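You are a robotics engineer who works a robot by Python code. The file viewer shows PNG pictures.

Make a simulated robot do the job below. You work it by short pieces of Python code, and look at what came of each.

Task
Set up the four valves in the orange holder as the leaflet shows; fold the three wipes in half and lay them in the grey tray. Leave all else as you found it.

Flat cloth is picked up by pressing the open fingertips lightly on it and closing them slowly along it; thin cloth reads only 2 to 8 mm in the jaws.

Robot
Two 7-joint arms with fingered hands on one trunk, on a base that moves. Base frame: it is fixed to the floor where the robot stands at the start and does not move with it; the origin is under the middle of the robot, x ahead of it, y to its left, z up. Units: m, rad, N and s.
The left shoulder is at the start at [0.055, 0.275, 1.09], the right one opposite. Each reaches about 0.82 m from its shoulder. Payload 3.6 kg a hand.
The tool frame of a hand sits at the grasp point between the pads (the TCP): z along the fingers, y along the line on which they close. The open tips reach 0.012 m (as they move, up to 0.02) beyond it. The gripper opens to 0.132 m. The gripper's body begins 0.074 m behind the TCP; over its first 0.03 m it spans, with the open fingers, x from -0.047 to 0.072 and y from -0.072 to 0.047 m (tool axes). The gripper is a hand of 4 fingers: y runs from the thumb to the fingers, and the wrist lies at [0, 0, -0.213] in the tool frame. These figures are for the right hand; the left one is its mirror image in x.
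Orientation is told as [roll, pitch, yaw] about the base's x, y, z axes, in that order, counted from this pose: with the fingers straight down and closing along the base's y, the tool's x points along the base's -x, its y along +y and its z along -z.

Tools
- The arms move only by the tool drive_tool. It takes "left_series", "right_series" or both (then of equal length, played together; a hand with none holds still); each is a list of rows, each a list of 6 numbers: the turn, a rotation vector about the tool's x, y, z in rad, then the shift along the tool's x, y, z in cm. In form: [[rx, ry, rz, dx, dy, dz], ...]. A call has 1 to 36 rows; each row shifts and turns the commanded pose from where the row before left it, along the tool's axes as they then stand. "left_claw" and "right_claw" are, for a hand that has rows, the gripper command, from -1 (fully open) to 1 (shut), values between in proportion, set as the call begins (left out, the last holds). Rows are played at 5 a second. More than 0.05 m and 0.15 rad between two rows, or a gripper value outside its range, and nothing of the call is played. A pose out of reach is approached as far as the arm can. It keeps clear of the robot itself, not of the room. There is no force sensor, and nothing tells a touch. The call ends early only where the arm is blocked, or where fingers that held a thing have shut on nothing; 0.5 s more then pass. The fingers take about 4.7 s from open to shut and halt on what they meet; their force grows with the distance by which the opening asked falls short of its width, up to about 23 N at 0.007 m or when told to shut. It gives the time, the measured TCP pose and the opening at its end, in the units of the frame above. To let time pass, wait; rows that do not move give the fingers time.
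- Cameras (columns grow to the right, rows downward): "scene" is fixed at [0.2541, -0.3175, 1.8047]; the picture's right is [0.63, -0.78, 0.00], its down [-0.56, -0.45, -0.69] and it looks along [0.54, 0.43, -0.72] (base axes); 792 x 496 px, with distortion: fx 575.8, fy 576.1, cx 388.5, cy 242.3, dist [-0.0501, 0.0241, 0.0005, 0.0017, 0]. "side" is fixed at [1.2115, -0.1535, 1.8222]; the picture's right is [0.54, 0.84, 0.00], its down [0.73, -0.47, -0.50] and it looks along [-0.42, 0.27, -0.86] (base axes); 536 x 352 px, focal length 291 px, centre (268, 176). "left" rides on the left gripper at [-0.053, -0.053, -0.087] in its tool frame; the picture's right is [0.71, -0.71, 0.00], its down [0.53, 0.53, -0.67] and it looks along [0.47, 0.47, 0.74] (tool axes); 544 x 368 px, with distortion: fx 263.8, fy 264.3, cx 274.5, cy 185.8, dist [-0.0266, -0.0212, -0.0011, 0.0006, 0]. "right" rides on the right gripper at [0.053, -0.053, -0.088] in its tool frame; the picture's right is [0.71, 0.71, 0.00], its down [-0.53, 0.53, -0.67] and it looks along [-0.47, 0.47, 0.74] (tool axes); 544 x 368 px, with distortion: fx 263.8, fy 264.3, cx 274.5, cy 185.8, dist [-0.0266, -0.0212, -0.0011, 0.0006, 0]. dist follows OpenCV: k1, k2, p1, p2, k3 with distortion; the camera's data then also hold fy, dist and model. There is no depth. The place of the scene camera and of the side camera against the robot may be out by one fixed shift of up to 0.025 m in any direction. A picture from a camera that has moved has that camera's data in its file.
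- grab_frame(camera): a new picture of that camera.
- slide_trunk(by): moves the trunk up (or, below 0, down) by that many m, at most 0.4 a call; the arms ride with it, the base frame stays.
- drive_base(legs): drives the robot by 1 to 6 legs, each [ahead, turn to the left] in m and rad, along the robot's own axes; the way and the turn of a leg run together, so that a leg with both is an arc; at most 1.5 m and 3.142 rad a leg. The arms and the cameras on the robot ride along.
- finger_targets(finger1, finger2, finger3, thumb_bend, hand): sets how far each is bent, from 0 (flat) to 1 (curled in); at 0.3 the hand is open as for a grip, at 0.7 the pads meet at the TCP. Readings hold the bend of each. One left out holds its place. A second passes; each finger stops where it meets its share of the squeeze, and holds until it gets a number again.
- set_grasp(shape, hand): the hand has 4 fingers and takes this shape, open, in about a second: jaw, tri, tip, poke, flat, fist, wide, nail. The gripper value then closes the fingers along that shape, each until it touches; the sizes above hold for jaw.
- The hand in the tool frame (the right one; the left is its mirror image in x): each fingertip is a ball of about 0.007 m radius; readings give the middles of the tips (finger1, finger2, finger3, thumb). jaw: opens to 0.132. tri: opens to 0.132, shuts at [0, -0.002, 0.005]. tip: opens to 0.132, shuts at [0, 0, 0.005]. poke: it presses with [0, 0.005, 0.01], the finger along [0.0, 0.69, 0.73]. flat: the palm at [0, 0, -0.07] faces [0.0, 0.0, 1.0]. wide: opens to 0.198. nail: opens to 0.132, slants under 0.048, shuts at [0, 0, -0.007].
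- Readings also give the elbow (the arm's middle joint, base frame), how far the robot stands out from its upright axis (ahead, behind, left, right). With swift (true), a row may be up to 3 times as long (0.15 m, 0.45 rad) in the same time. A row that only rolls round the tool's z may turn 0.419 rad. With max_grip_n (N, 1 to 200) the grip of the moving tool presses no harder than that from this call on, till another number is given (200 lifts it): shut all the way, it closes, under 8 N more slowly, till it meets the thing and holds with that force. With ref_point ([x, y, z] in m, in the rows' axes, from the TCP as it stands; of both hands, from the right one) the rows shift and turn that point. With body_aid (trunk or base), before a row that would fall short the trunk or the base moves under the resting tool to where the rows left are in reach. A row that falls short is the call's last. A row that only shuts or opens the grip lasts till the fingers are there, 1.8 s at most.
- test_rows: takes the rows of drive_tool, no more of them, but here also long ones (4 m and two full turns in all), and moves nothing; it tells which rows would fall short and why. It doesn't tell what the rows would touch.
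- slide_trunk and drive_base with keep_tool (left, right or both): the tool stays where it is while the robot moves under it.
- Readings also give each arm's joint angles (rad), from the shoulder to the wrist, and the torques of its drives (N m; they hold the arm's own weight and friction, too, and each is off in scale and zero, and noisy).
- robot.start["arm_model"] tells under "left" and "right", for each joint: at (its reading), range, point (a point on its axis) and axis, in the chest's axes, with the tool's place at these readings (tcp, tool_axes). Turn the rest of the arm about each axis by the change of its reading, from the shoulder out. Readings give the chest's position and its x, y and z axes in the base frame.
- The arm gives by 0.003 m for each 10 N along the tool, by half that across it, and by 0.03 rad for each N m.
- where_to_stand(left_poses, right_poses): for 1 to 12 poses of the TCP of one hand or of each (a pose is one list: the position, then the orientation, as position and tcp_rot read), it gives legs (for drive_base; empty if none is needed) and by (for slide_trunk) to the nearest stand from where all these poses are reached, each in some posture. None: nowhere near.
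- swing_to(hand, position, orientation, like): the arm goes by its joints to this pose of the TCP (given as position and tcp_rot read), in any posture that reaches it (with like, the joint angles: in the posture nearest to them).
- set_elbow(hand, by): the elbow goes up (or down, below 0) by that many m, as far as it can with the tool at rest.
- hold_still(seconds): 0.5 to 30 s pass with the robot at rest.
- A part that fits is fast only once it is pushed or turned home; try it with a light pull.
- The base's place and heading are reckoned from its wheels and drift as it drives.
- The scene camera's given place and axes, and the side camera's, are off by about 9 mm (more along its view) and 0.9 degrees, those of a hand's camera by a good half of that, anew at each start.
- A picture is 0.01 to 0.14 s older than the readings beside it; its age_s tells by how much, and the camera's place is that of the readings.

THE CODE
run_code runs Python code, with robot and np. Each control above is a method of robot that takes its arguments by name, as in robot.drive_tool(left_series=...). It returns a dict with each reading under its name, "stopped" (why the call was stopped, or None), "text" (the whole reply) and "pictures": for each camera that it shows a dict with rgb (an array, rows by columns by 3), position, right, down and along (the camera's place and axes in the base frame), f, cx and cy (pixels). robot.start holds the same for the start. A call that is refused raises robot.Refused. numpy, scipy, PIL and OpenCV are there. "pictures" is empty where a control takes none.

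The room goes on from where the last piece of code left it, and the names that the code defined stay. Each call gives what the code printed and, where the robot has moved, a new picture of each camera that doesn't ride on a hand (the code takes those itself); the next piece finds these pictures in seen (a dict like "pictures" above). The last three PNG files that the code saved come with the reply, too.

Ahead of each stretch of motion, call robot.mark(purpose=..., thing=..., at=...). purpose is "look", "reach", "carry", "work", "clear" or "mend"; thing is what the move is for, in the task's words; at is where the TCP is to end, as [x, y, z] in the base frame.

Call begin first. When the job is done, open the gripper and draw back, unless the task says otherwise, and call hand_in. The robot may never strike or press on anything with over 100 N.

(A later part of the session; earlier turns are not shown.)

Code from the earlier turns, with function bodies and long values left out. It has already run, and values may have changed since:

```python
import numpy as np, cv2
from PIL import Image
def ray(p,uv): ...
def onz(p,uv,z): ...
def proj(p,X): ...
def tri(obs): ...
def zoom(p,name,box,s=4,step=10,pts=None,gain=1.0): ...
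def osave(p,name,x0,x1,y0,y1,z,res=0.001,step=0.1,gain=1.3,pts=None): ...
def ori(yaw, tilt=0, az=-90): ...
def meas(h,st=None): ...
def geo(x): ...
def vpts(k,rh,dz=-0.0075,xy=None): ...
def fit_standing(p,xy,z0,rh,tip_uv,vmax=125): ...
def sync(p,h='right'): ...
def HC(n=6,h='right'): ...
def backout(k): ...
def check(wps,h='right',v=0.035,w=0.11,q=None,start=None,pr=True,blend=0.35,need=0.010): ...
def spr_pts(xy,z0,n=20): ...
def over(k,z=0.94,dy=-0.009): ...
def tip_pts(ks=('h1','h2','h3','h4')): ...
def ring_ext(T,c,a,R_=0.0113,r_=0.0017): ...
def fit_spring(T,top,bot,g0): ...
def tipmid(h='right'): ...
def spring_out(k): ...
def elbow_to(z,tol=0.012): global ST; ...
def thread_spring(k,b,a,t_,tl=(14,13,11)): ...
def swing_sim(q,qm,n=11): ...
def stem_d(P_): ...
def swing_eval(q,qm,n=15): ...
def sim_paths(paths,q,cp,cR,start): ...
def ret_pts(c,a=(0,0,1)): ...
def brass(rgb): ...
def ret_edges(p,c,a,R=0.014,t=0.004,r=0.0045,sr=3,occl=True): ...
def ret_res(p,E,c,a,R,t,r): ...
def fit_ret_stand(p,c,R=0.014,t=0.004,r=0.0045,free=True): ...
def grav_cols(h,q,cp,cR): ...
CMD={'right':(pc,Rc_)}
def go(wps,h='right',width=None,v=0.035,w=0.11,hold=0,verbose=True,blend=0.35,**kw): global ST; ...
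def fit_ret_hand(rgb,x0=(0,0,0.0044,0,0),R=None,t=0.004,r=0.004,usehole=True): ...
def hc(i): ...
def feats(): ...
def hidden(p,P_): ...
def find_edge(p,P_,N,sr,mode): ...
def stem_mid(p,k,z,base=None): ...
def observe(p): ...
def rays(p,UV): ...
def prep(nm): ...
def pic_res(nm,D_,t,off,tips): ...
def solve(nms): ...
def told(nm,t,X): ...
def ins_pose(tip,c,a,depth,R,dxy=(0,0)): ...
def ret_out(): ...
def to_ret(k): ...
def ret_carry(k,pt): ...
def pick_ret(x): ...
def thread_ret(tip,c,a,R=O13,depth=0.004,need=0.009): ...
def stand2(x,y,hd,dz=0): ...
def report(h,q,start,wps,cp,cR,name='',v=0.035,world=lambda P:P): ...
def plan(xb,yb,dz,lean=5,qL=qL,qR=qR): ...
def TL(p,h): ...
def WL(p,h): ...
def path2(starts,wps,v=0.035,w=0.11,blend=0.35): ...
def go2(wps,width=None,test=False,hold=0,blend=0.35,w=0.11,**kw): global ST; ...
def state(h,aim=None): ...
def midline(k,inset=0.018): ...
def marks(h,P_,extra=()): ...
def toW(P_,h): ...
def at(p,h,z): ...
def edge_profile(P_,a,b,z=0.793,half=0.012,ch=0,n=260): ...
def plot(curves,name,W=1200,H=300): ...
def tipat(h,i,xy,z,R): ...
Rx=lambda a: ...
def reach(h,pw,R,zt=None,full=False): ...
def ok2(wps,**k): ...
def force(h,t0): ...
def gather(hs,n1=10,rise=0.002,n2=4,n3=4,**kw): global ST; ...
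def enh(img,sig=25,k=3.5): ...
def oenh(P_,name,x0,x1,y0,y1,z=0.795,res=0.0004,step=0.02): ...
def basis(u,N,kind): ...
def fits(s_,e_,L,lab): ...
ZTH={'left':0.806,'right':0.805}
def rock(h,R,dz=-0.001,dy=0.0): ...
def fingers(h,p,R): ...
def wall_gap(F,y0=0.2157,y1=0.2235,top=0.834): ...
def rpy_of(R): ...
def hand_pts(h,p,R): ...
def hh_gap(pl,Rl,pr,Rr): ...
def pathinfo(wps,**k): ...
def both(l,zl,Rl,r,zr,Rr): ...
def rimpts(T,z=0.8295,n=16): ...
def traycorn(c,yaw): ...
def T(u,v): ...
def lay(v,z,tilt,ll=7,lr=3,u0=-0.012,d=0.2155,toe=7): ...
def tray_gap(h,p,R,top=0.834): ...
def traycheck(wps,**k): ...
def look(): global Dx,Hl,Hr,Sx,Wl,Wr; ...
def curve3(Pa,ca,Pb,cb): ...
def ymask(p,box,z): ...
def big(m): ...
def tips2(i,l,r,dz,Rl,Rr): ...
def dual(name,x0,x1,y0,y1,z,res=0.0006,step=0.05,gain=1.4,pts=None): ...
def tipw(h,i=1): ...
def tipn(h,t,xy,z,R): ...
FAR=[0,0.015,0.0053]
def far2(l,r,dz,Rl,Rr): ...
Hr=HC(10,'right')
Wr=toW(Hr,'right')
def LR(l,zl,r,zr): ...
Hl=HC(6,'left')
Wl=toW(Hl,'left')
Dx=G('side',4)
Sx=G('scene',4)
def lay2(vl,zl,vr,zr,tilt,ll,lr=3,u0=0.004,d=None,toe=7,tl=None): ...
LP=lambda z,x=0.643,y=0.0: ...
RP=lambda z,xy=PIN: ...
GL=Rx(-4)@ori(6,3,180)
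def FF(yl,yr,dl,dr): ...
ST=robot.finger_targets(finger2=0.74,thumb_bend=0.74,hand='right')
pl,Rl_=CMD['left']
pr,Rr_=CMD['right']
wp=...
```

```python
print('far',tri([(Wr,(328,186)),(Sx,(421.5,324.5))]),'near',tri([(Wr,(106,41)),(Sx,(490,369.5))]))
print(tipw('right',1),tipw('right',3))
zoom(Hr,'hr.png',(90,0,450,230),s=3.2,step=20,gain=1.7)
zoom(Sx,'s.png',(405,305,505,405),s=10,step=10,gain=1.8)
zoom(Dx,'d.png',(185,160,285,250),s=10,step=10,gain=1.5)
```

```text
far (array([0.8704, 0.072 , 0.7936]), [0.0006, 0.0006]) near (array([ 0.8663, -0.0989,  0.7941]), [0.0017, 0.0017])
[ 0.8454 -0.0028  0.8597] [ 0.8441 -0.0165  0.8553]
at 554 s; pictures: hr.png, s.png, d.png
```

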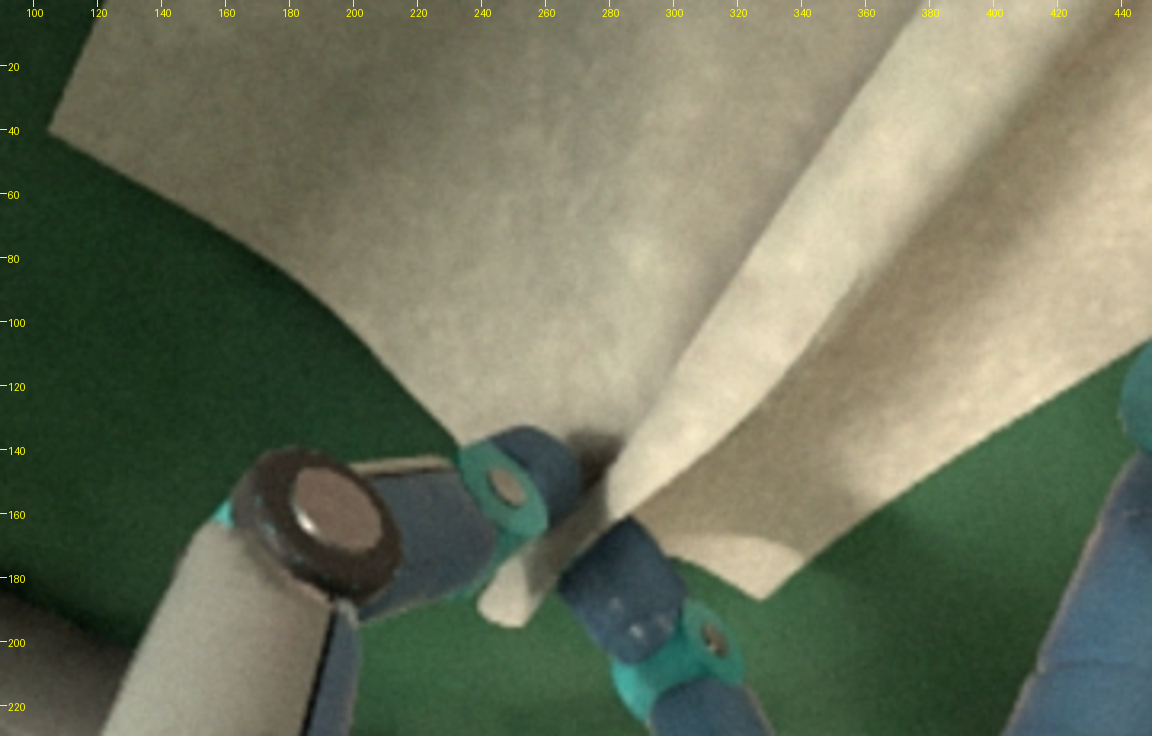

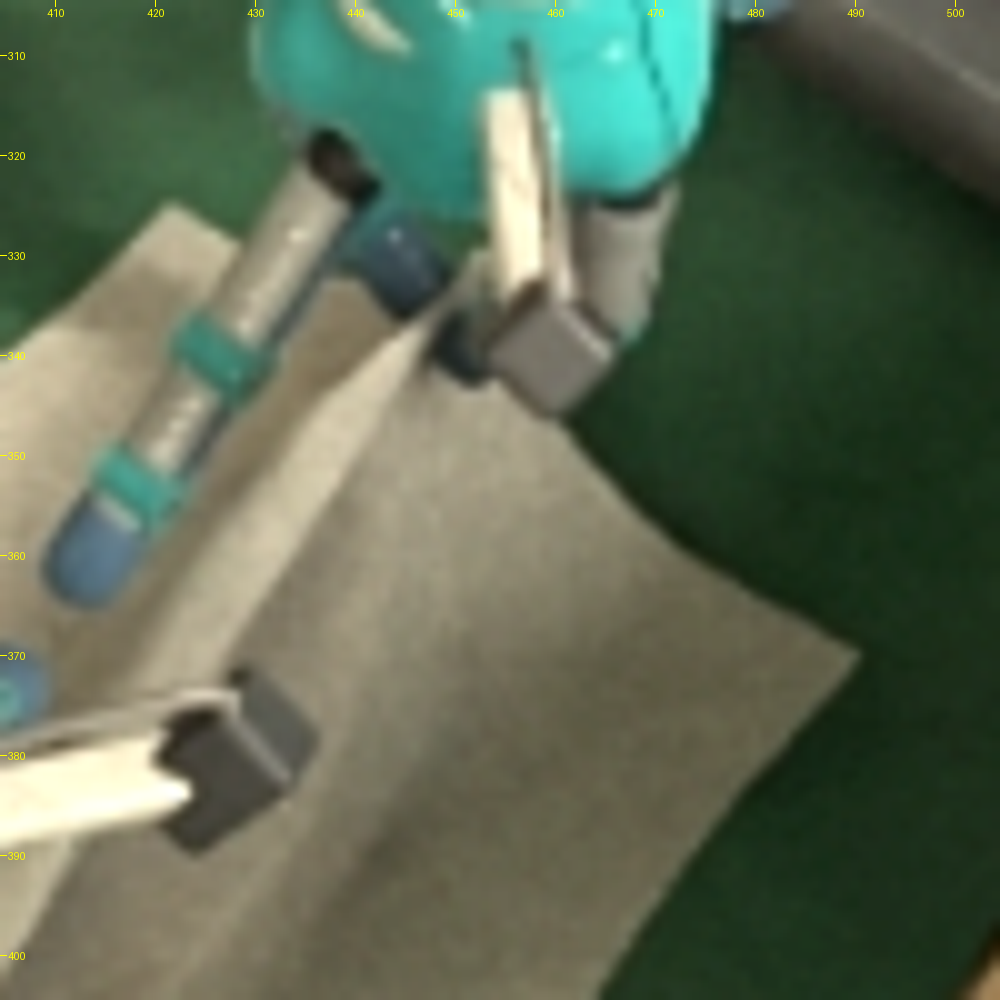

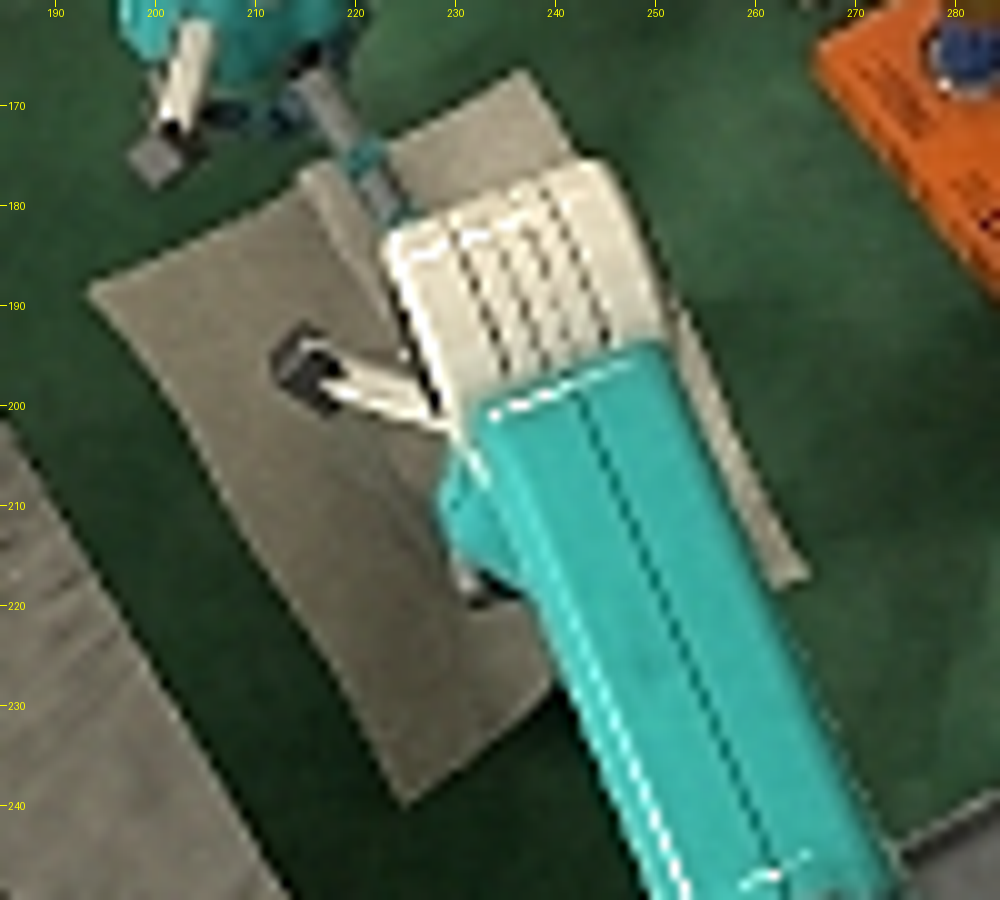

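```python
robot.mark(purpose='mend',thing='white wipe',at=tipn('left',FAR,[0.636,0.04],0.803,GL)[0].tolist())
ST=robot.finger_targets(finger2=0.65,thumb_bend=0.12,hand='left')
t0l=np.array(ST['left_joint torques'])
RH=CMD['right']
LF=lambda x,y,dz,R=None:{'left':tipn('left',FAR,[x,y],ZTH['left']+dz,GL if R is None else R),'right':RH}
wp=[(LF(0.635,0.036,0.022),0.02),(LF(0.636,0.04,0.004),0.009),(LF(0.636,0.04,-0.0038),0.003)]
P=pathinfo(wp,blend=0.2); assert ok2(wp,blend=0.2)
go2([({'left':w_[0]['left']},w_[1]) for w_ in wp],blend=0.2)
print(force('left',t0l),tipw('left',1),tipw('left',3))
look()
zoom(Hl,'hl.png',(0,0,544,368),s=2,step=20,gain=1.4)
```

```text
9 rows; dist [0.219 0.216 0.214 0.215 0.216 0.217 0.218 0.218 0.218] 
 gap [0.011, 0.012, 0.02, 0.027, 0.031, 0.03, 0.029, 0.028, 0.028]
9 rows; t 557.8 None
  left err mm [-0.3  0.8  2.7] pos [0.6063 0.0206 0.8113] w 0.1184 tips y [ 0.0144 -0.093 ] z [-0.0092  0.0047 -0.0091 -0.007 ] tau [9.72, 3.82, 5.48, 1.74, 0.07, 0.0] q [ 1.13  1.08 -1.07  1.97 -1.63  1.53 -1.81]
3.0 [0.6353 0.0402 0.8039] [ 0.6462 -0.0655  0.8237]
at 560 s; pictures: scene, side, hl.png
```

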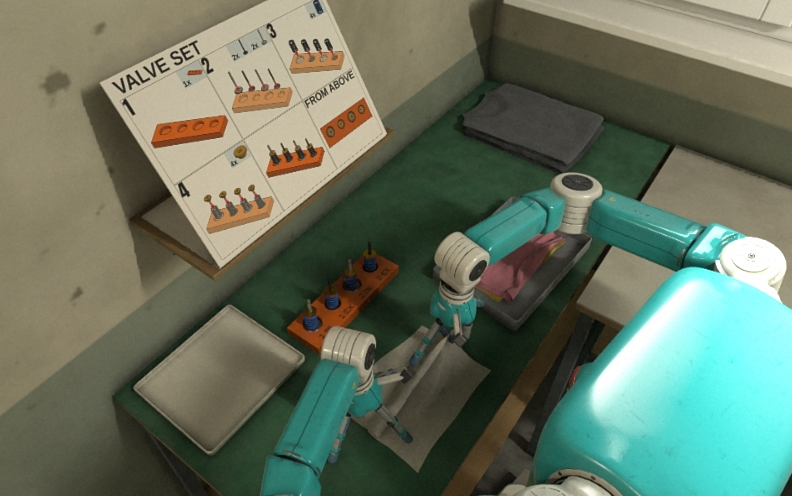

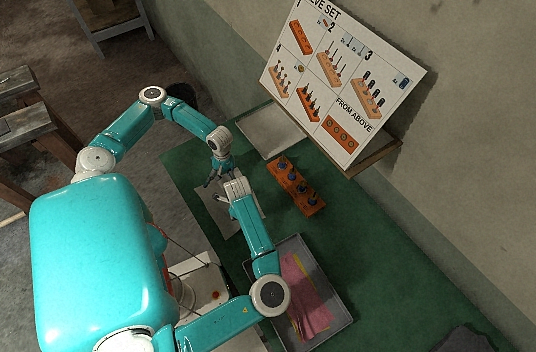

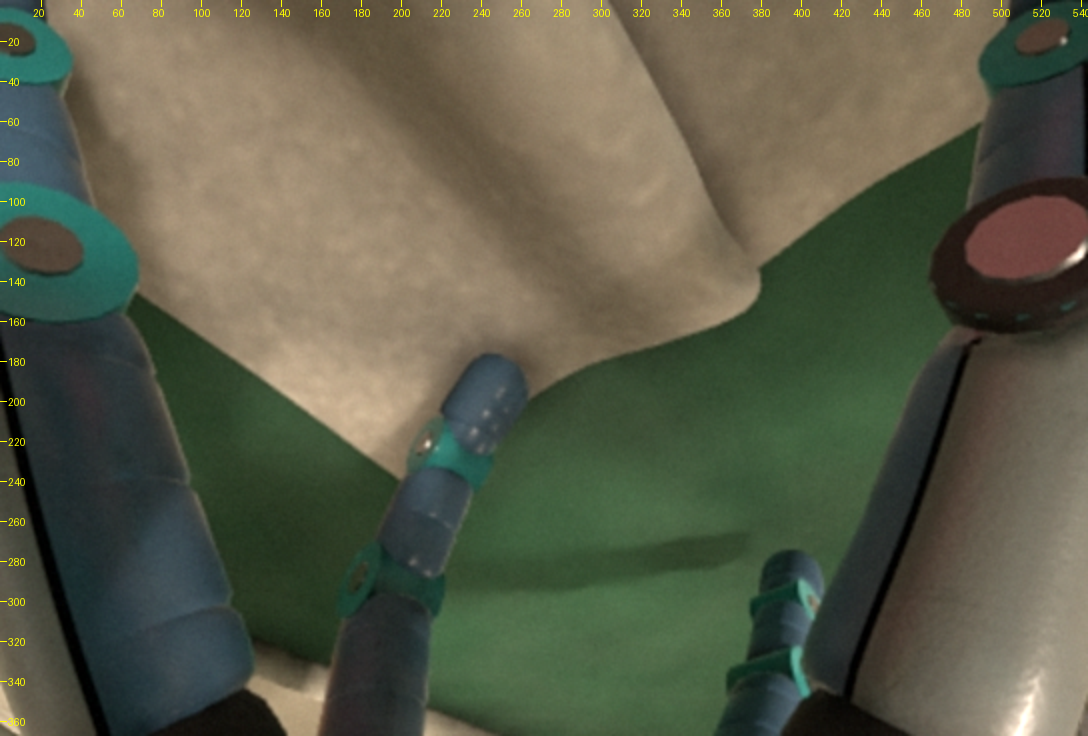

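```python
L1=lambda x,y,dz,R=None:{'left':tipn('left',FAR,[x,y],ZTH['left']+dz,GL if R is None else R)}
wp=[(L1(0.635,0.07,-0.004),0.006)]
assert ok2(wp,blend=0.2)
go2(wp,blend=0.2)
print(force('left',t0l),tipw('left',1),tipw('left',3))
look()
zoom(Hl,'hl.png',(0,0,544,368),s=2,step=20,gain=1.4)
osave(Wl,'o1.png',0.58,0.76,-0.13,0.13,0.795,0.0003,0.02,1.5,pts=[tipw('left',1),tipw('left',3)])
zoom(Sx,'s.png',(330,360,450,480),s=8,step=10,gain=1.8)
```

```text
7 rows; t 564.5 None
  left err mm [ 0.2 -0.5  1.5] pos [0.6056 0.0493 0.8099] w 0.1187 tips y [ 0.0115 -0.093 ] z [-0.0092  0.0031 -0.0091 -0.007 ] tau [13.14, 4.73, 6.11, 0.12, -0.58, 0.19] q [ 1.15  1.04 -1.07  1.85 -1.63  1.54 -1.89]
-3.1 [0.6359 0.0662 0.8043] [ 0.6455 -0.0367  0.8227]
at 564 s; pictures: scene, side, hl.png, o1.png, s.png
```

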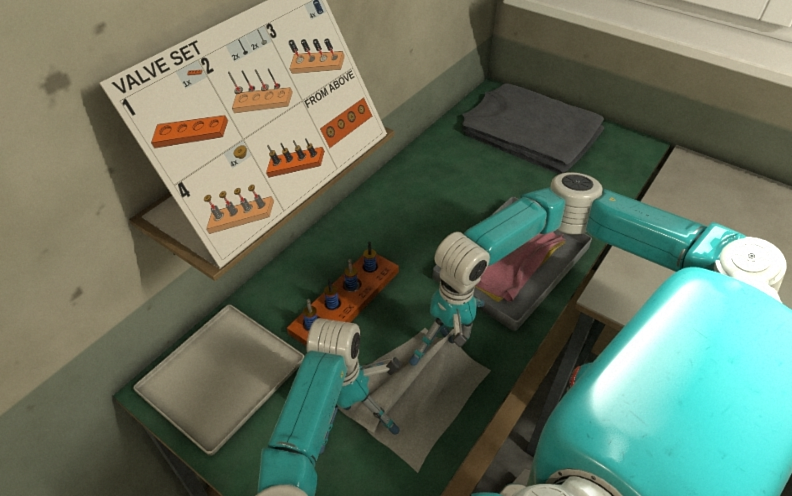

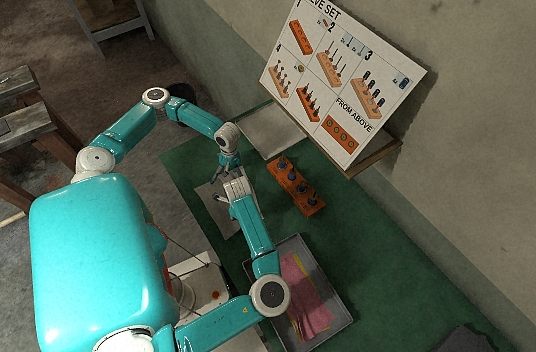

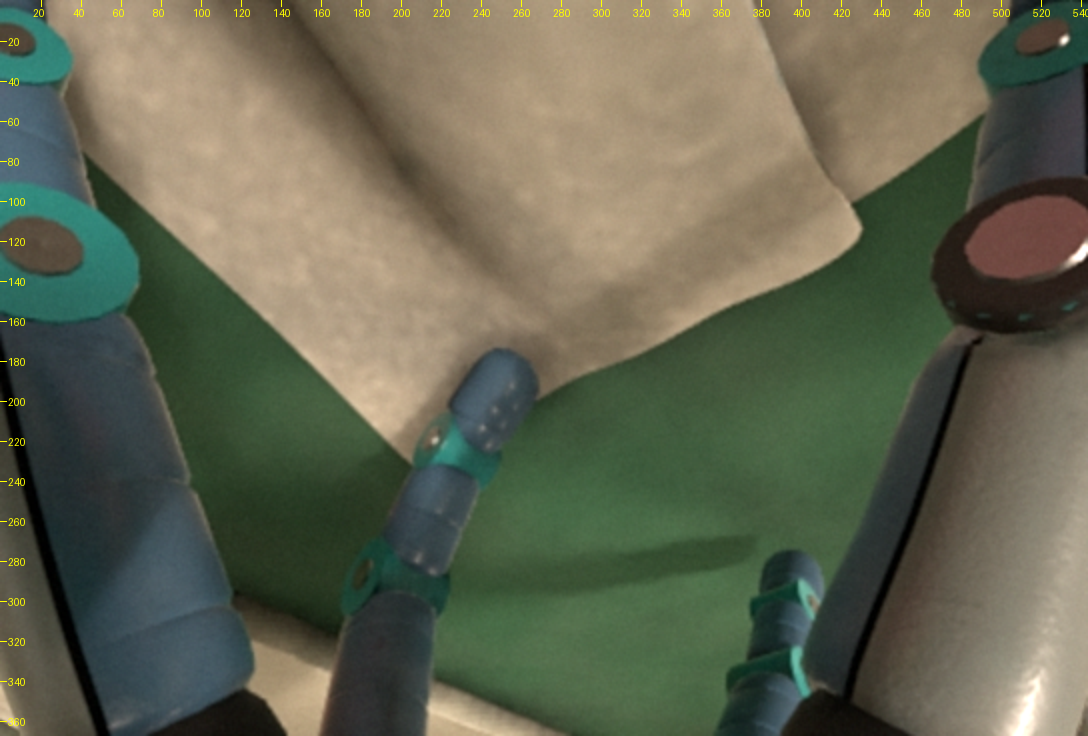

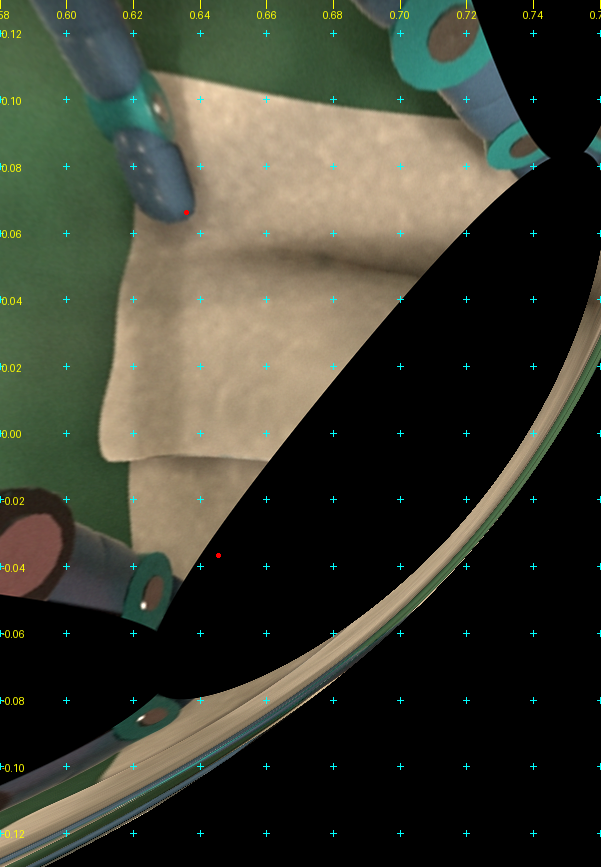

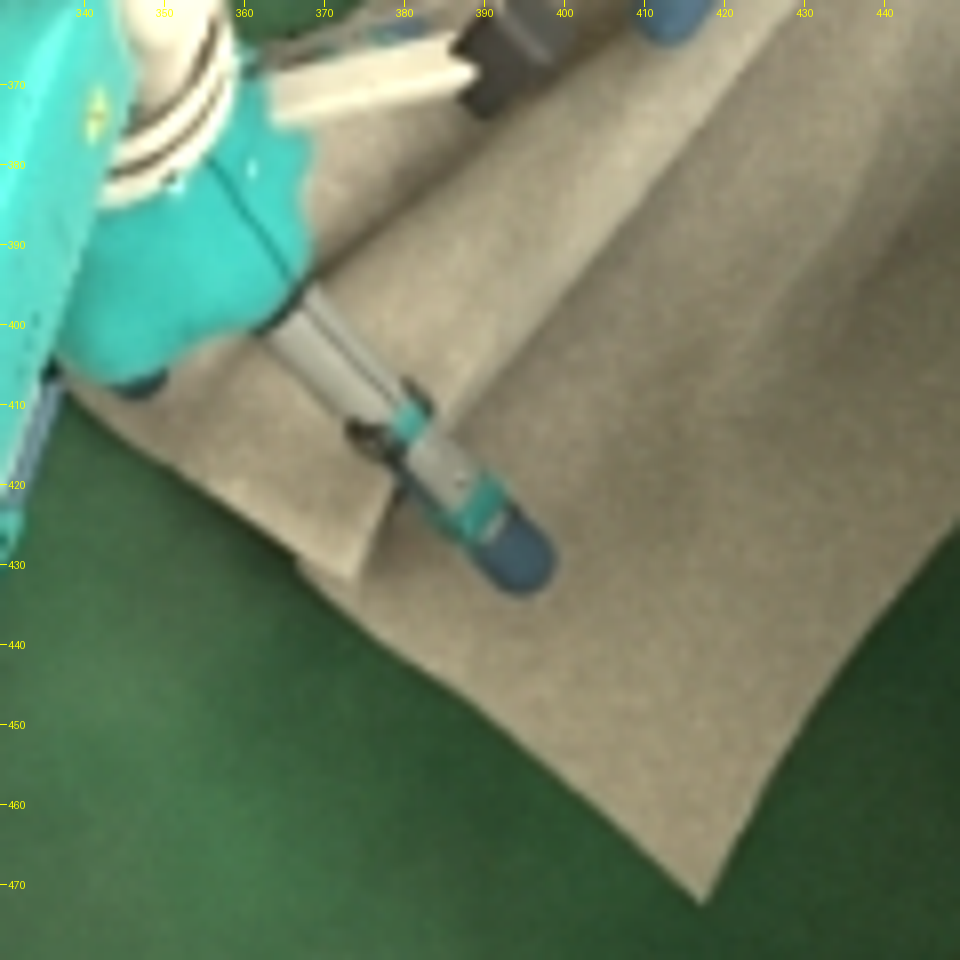

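```python
print('nose',tri([(Wl,(430,114)),(Sx,(374,431.5))]))
print('valley',onz(Sx,(366.5,430),0.796),'near corner',onz(Sx,(417,472.5),0.794), 'far edge', onz(Wl,(205,229),0.794))
for uv in [(420,95),(405,65),(390,30),(378,2)]:
    o,v=ray(Wl,uv); print(uv,[ (z,np.round(o+v*(z-o[2])/v[2],4)[:2].tolist(),np.round(proj(Sx,o+v*(z-o[2])/v[2]),1).tolist()) for z in (0.805,0.812,0.82)])
zoom(Sx,'s.png',(355,395,405,445),s=18,step=5,gain=1.8)
zoom(Dx,'d.png',(185,160,285,250),s=10,step=10,gain=1.5)
```

```text
nose (array([ 0.619 , -0.0046,  0.8047]), [0.0011, 0.0011])
valley [0.6155 0.0117 0.796 ] near corner [ 0.6096 -0.1064  0.794 ] far edge [0.6259 0.1083 0.794 ]
(420, 95) [(0.805, [0.6287, -0.0052], [378.2, 427.7]), (0.812, [0.6331, -0.0035], [378.9, 423.6]), (0.82, [0.6381, -0.0015], [379.7, 418.9])]
(405, 65) [(0.805, [0.6412, -0.005], [382.4, 422.7]), (0.812, [0.6445, -0.0033], [382.8, 419.0]), (0.82, [0.6484, -0.0014], [383.2, 414.7])]
(390, 30) [(0.805, [0.6533, -0.0056], [386.8, 418.0]), (0.812, [0.6557, -0.0038], [386.8, 414.7]), (0.82, [0.6585, -0.0018], [386.9, 410.8])]
(378, 2) [(0.805, [0.6619, -0.006], [389.9, 414.7]), (0.812, [0.6637, -0.0042], [389.7, 411.7]), (0.82, [0.6656, -0.0022], [389.4, 408.1])]
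at 564 s; pictures: s.png, d.png
```

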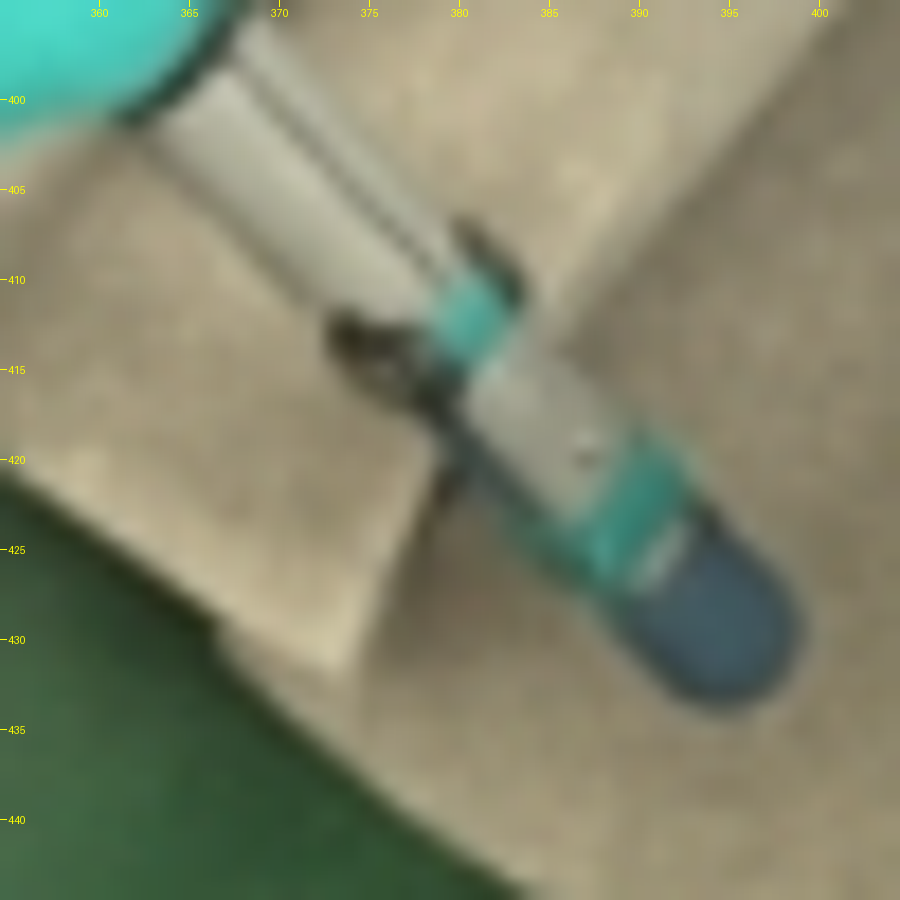

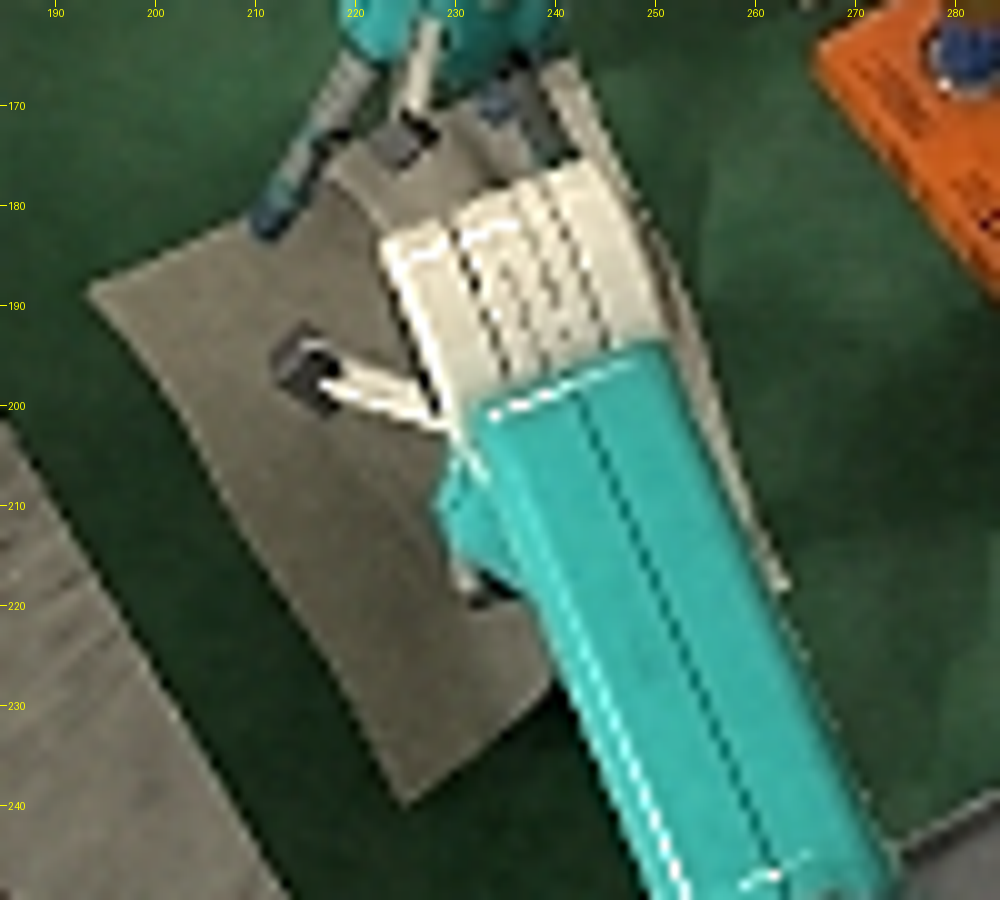

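```python
GLt=lambda t:Rx(t)@ori(5,3,180)
THV=[0,-0.0153,0.0052]
wp=[(L1(0.635,0.069,0.016),0.012),({'left':tipn('left',FAR,[0.635,0.018],0.842,GLt(6))},0.02)]
assert ok2(wp,blend=0.25)
robot.mark(purpose='mend',thing='white wipe',at=tipn('left',THV,[0.638,-0.016],0.805,GLt(22))[0].tolist())
go2(wp,blend=0.25)
ST=robot.finger_targets(finger2=0.63,thumb_bend=0.65,hand='left')
state('left'); t0l=np.array(ST['left_joint torques'])
look()
osave(Wl,'o1.png',0.58,0.76,-0.13,0.13,0.795,0.0003,0.02,1.5,pts=[tipw('left',1),tipw('left',3)])
zoom(Hl,'hl.png',(0,0,544,368),s=2,step=20,gain=1.4)
zoom(Sx,'s.png',(330,360,450,480),s=8,step=10,gain=1.8)
```

```text
6 rows; t 566.1 None
  left err mm [0.2 0.1 0.2] pos [ 0.6057 -0.003   0.846 ] w 0.1184 tips y [ 0.0144 -0.093 ] z [-0.0092  0.0052 -0.0091 -0.007 ] tau [12.0, 4.52, 6.08, 0.7, -0.32, 0.27] q [ 1.15  1.17 -1.03  2.23 -1.73  1.53 -1.65]
  left err mm [-0.  -0.1 -0.1] pos [ 0.6055 -0.0032  0.8457] w 0.0835 tips y [ 0.0182 -0.0183] z [-0.0092  0.0048 -0.0091  0.0074] tau [10.48, 4.82, 6.02, 1.2, -0.4, 0.15] q [ 1.15  1.17 -1.03  2.23 -1.73  1.53 -1.65]
at 568 s; pictures: scene, side, o1.png, hl.png, s.png
```

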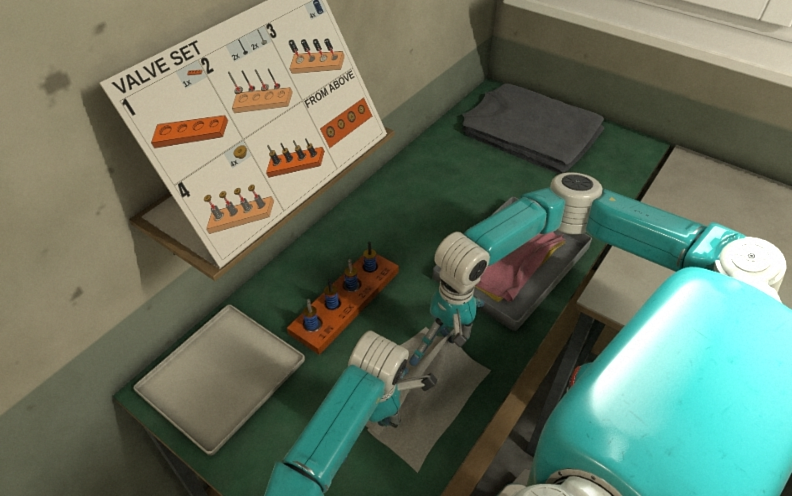

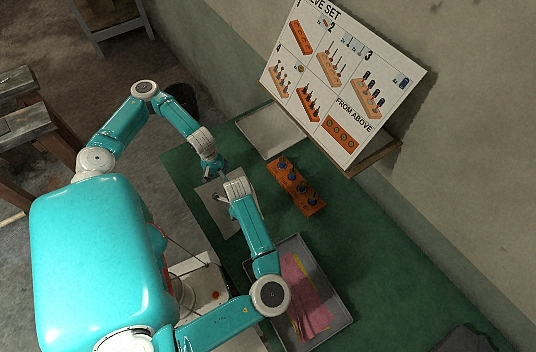

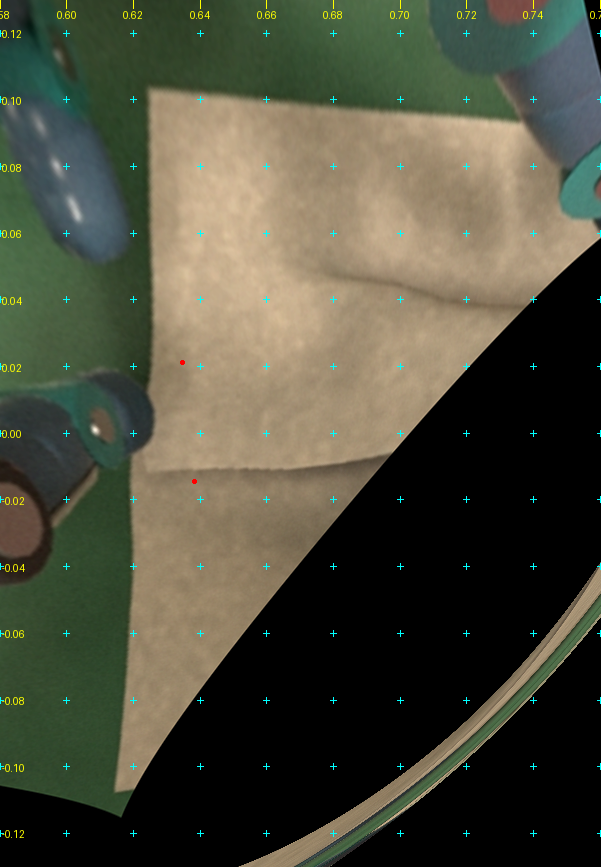

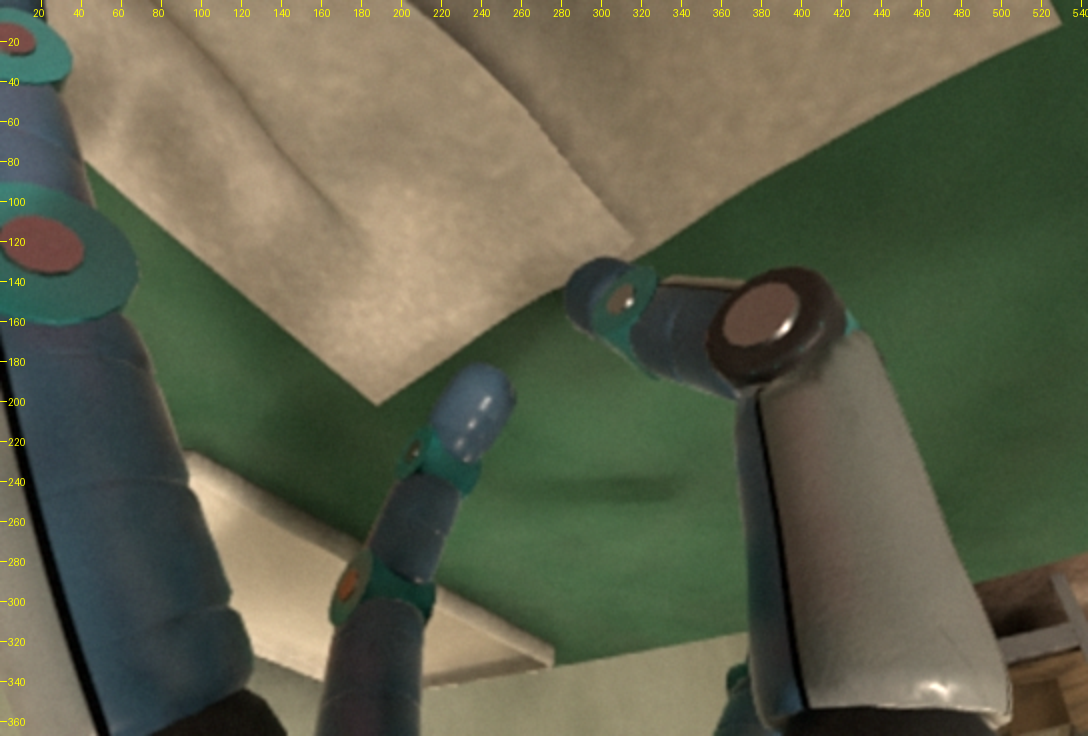

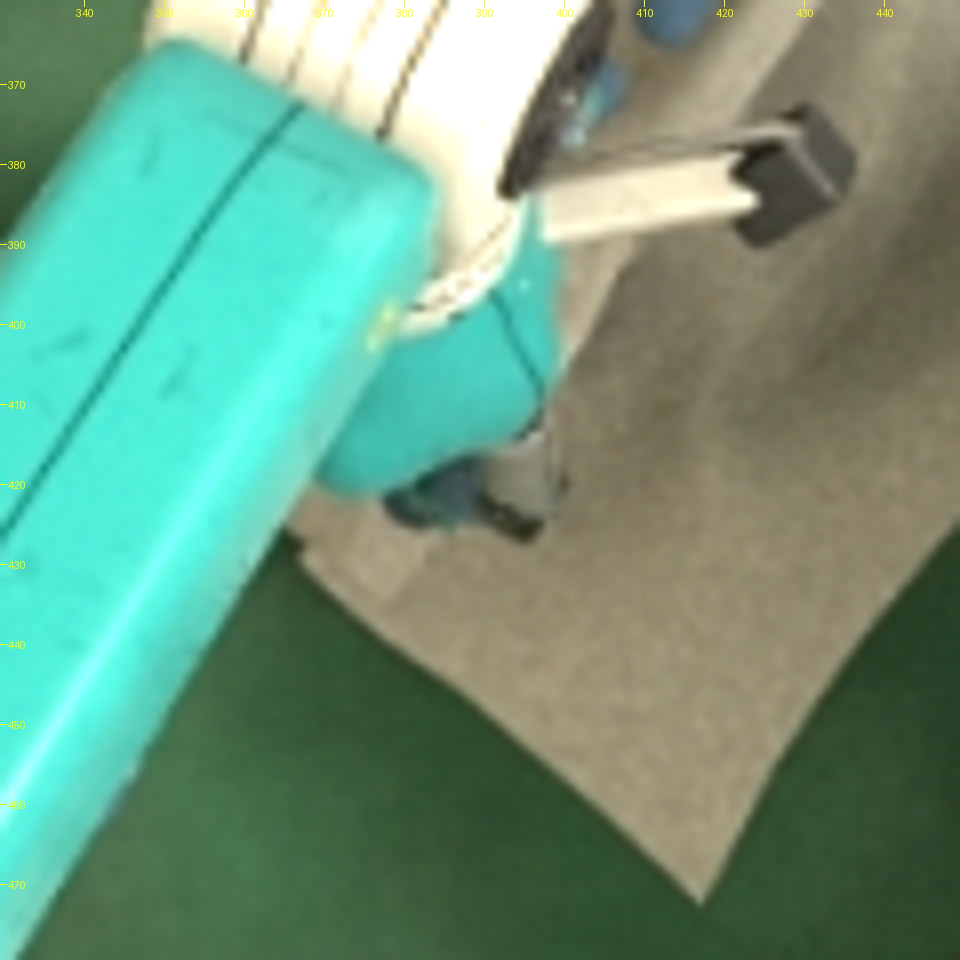

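```python
ST=robot.finger_targets(finger2=0.695,thumb_bend=0.50,hand='left')
ft=np.array(ST['left_fingertips']); print(ft)
Rg=Rx(-0.7)@ori(4,2,180)
wp=[({'left':tipat('left',1,[0.6395,0.0235],0.812,Rg)},0.012),({'left':tipat('left',1,[0.6395,0.0235],0.8025,Rg)},0.003)]
p,R=wp[-1][0]['left']; print('thumb',WL(p+R@ft[3],'left'),(p+R@ft[3])[2], hh_gap(p,R,*CMD['right']))
assert ok2(wp,blend=0.2)
t0l=np.array(ST['left_joint torques'])
go2(wp,blend=0.2)
print(force('left',t0l),tipw('left',1),tipw('left',3),ST['left_bend'])
look()
zoom(Hl,'hl.png',(0,0,544,368),s=2,step=20,gain=1.4)
```

```text
[[-0.096  -0.0003 -0.0092]
 [ 0.0011  0.0073  0.0052]
 [ 0.0949 -0.0003 -0.0091]
 [-0.0001 -0.0385  0.0056]]
thumb [ 0.6435 -0.0221  0.8012] 0.8028106909512286 0.025
8 rows; t 570.7 None
  left err mm [0.2 0.4 2.8] pos [0.6106 0.0111 0.8107] w 0.0895 tips y [ 0.0073 -0.0401] z [-0.0092  0.0046 -0.0091  0.0049] tau [9.36, 3.95, 4.46, 1.62, -0.26, 0.0] q [ 1.12  1.08 -1.08  2.06 -1.7   1.52 -1.76]
4.9 [0.6411 0.024  0.8044] [ 0.6442 -0.0233  0.8047] [0.05, 0.7, 0.06, 0.5]
at 571 s; pictures: scene, side, hl.png
```

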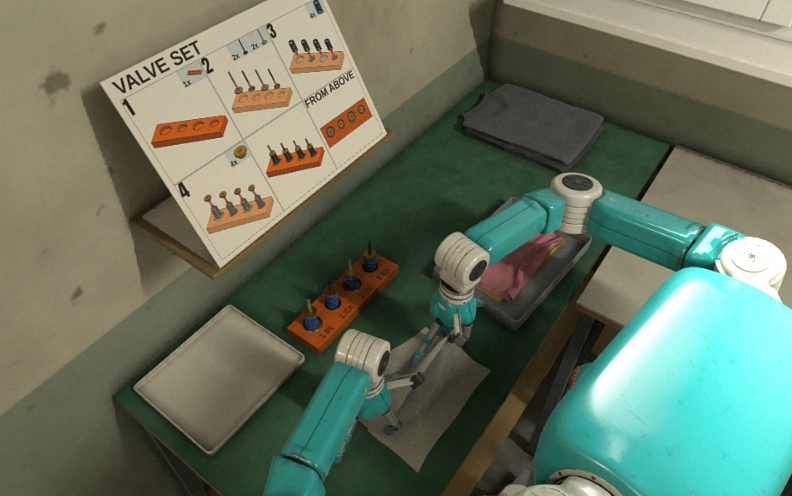

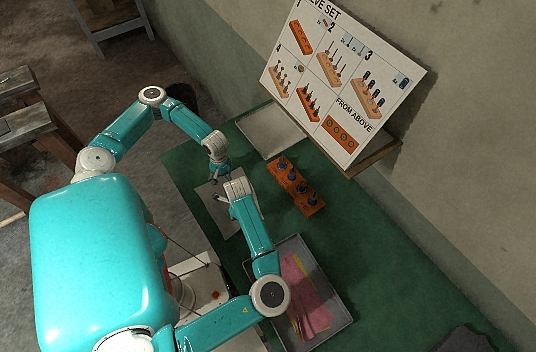

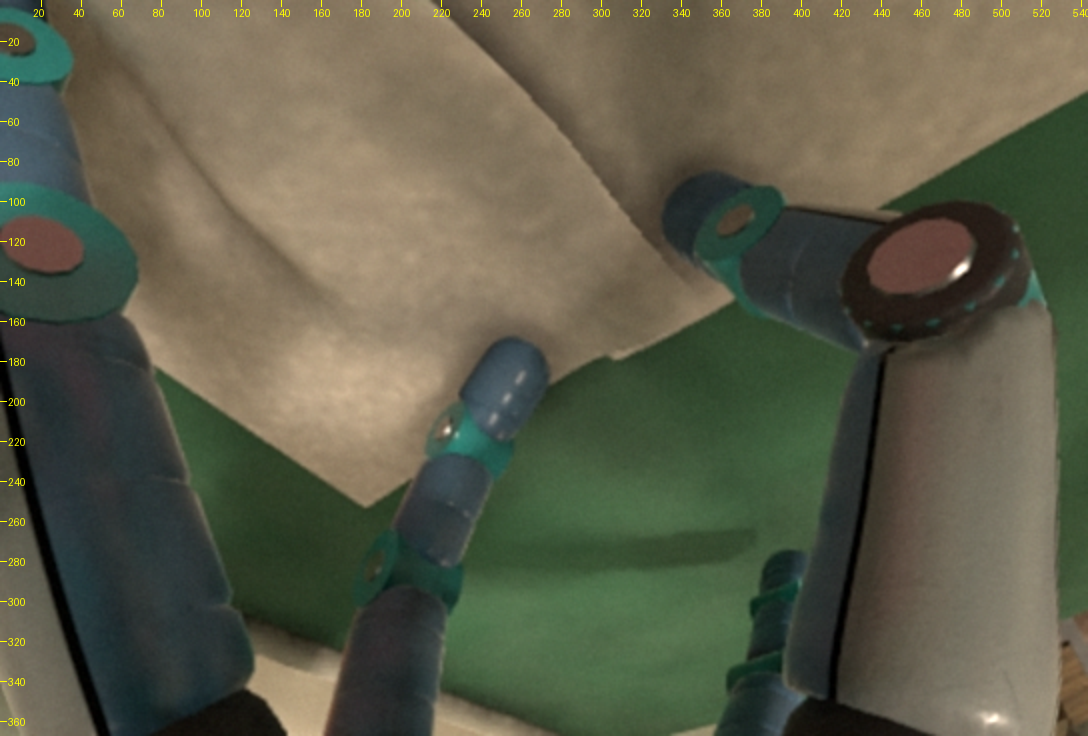

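```python
ST=robot.finger_targets(thumb_bend=0.62,hand='left')
state('left'); print(force('left',t0l),tipw('left',1),tipw('left',3),ST['left_bend'])
look()
zoom(Hl,'hl.png',(100,0,460,280),s=3,step=20,gain=1.5)
zoom(Sx,'s.png',(330,360,450,480),s=8,step=10,gain=1.8)
```

```text
left err mm [ 0.8 -3.2  3.9] pos [0.6112 0.0075 0.8117] w 0.0858 tips y [ 0.0077 -0.026 ] z [-0.0092  0.0045 -0.0091  0.0072] tau [9.55, 4.93, 4.25, -0.79, -1.79, -0.08] q [ 1.13  1.08 -1.08  2.06 -1.69  1.53 -1.77]
5.2 [0.6414 0.0207 0.8054] [ 0.6435 -0.013   0.8036] [0.05, 0.69, 0.06, 0.6]
at 574 s; pictures: scene, side, hl.png, s.png
```

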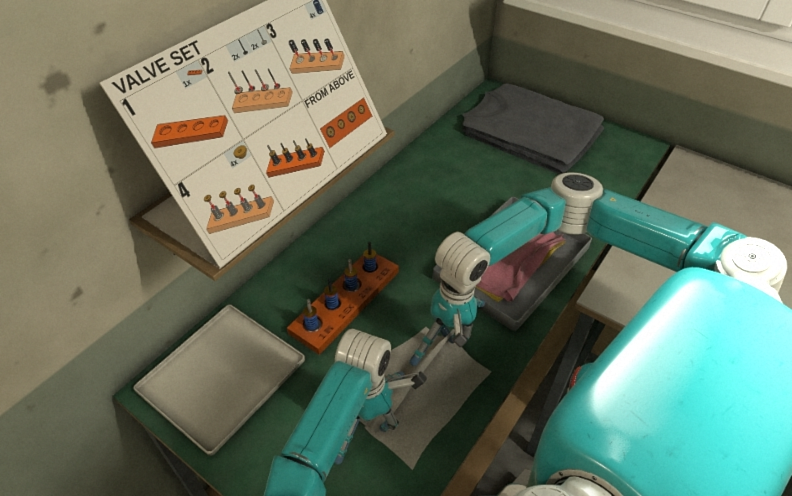

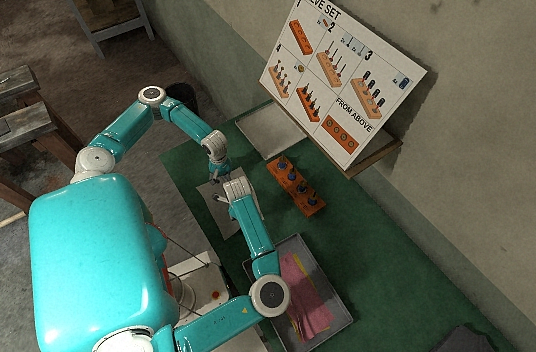

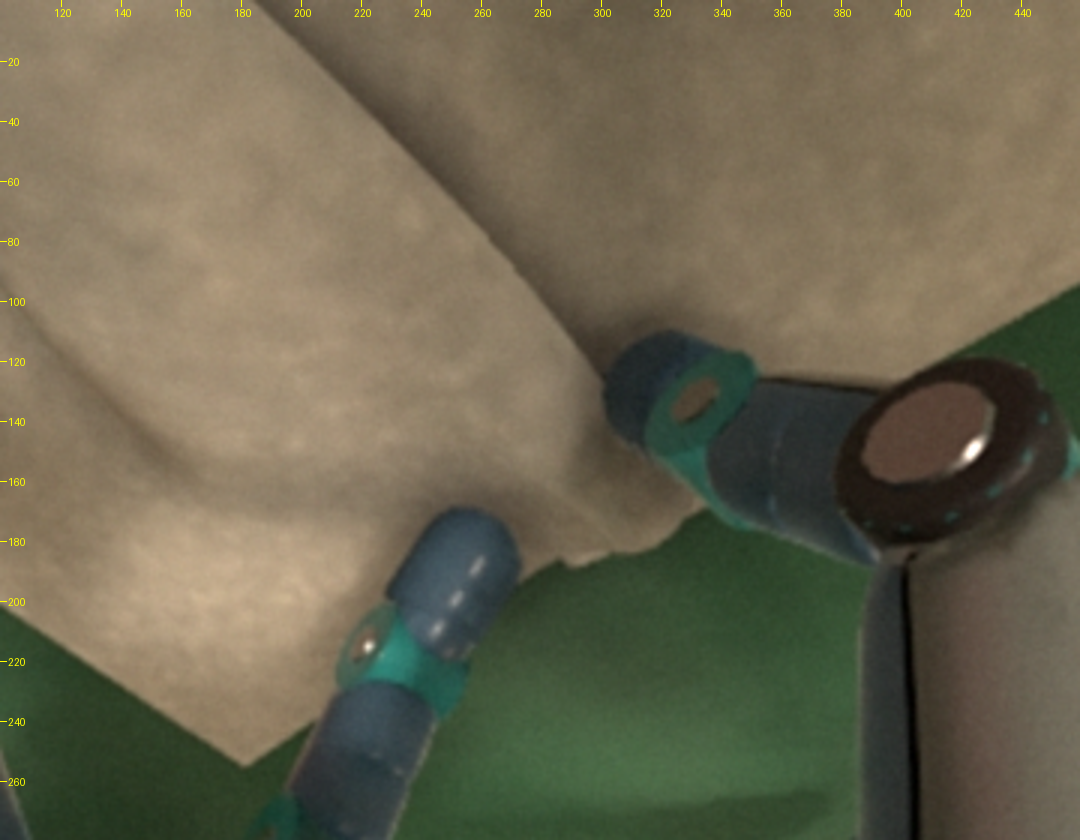

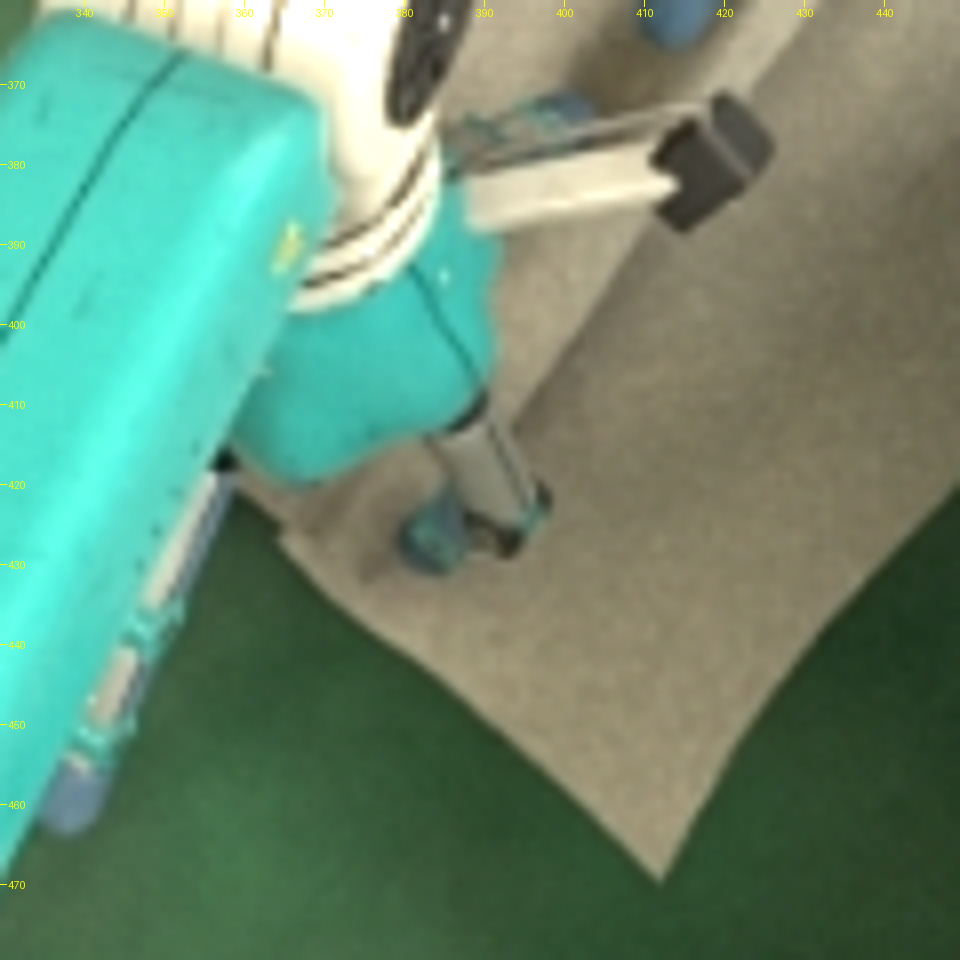

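```python
Rg2=Rx(-4)@ori(4,2,180)
wp=[({'left':tipn('left',[0.0011,0.0073,0.0052],[0.6395,0.0235],0.8015,Rg2)},0.003)]
assert ok2(wp,blend=0.15,w=0.04)
go2(wp,blend=0.15,w=0.04)
print(force('left',t0l),tipw('left',1),tipw('left',3),ST['left_bend'])
ST=robot.finger_targets(thumb_bend=0.74,hand='left')
state('left'); print(force('left',t0l),tipw('left',1),tipw('left',3),ST['left_bend'])
look()
zoom(Hl,'hl.png',(100,0,460,280),s=3,step=20,gain=1.5)
zoom(Sx,'s.png',(330,360,450,480),s=8,step=10,gain=1.8)
```

```text
2 rows; t 574.5 None
  left err mm [ 0.8 -0.1  3.3] pos [0.6112 0.0109 0.8105] w 0.0842 tips y [ 0.0064 -0.0216] z [-0.0092  0.004  -0.0091  0.0062] tau [10.71, 5.33, 5.62, 0.96, -0.28, 0.24] q [ 1.13  1.06 -1.08  2.01 -1.65  1.55 -1.8 ]
0.9 [0.6417 0.0227 0.8045] [ 0.6435 -0.0054  0.8042] [0.05, 0.71, 0.06, 0.62]
  left err mm [ 1.  -1.5  3.5] pos [0.6114 0.0095 0.8107] w 0.0819 tips y [ 0.0072 -0.0079] z [-0.0092  0.0042 -0.0091  0.0052] tau [9.72, 5.18, 4.52, 0.08, -0.82, 0.25] q [ 1.13  1.06 -1.08  2.01 -1.65  1.55 -1.8 ]
4.3 [0.6409 0.022  0.8044] [0.6419 0.0069 0.8045] [0.05, 0.7, 0.06, 0.69]
at 576 s; pictures: scene, side, hl.png, s.png
```

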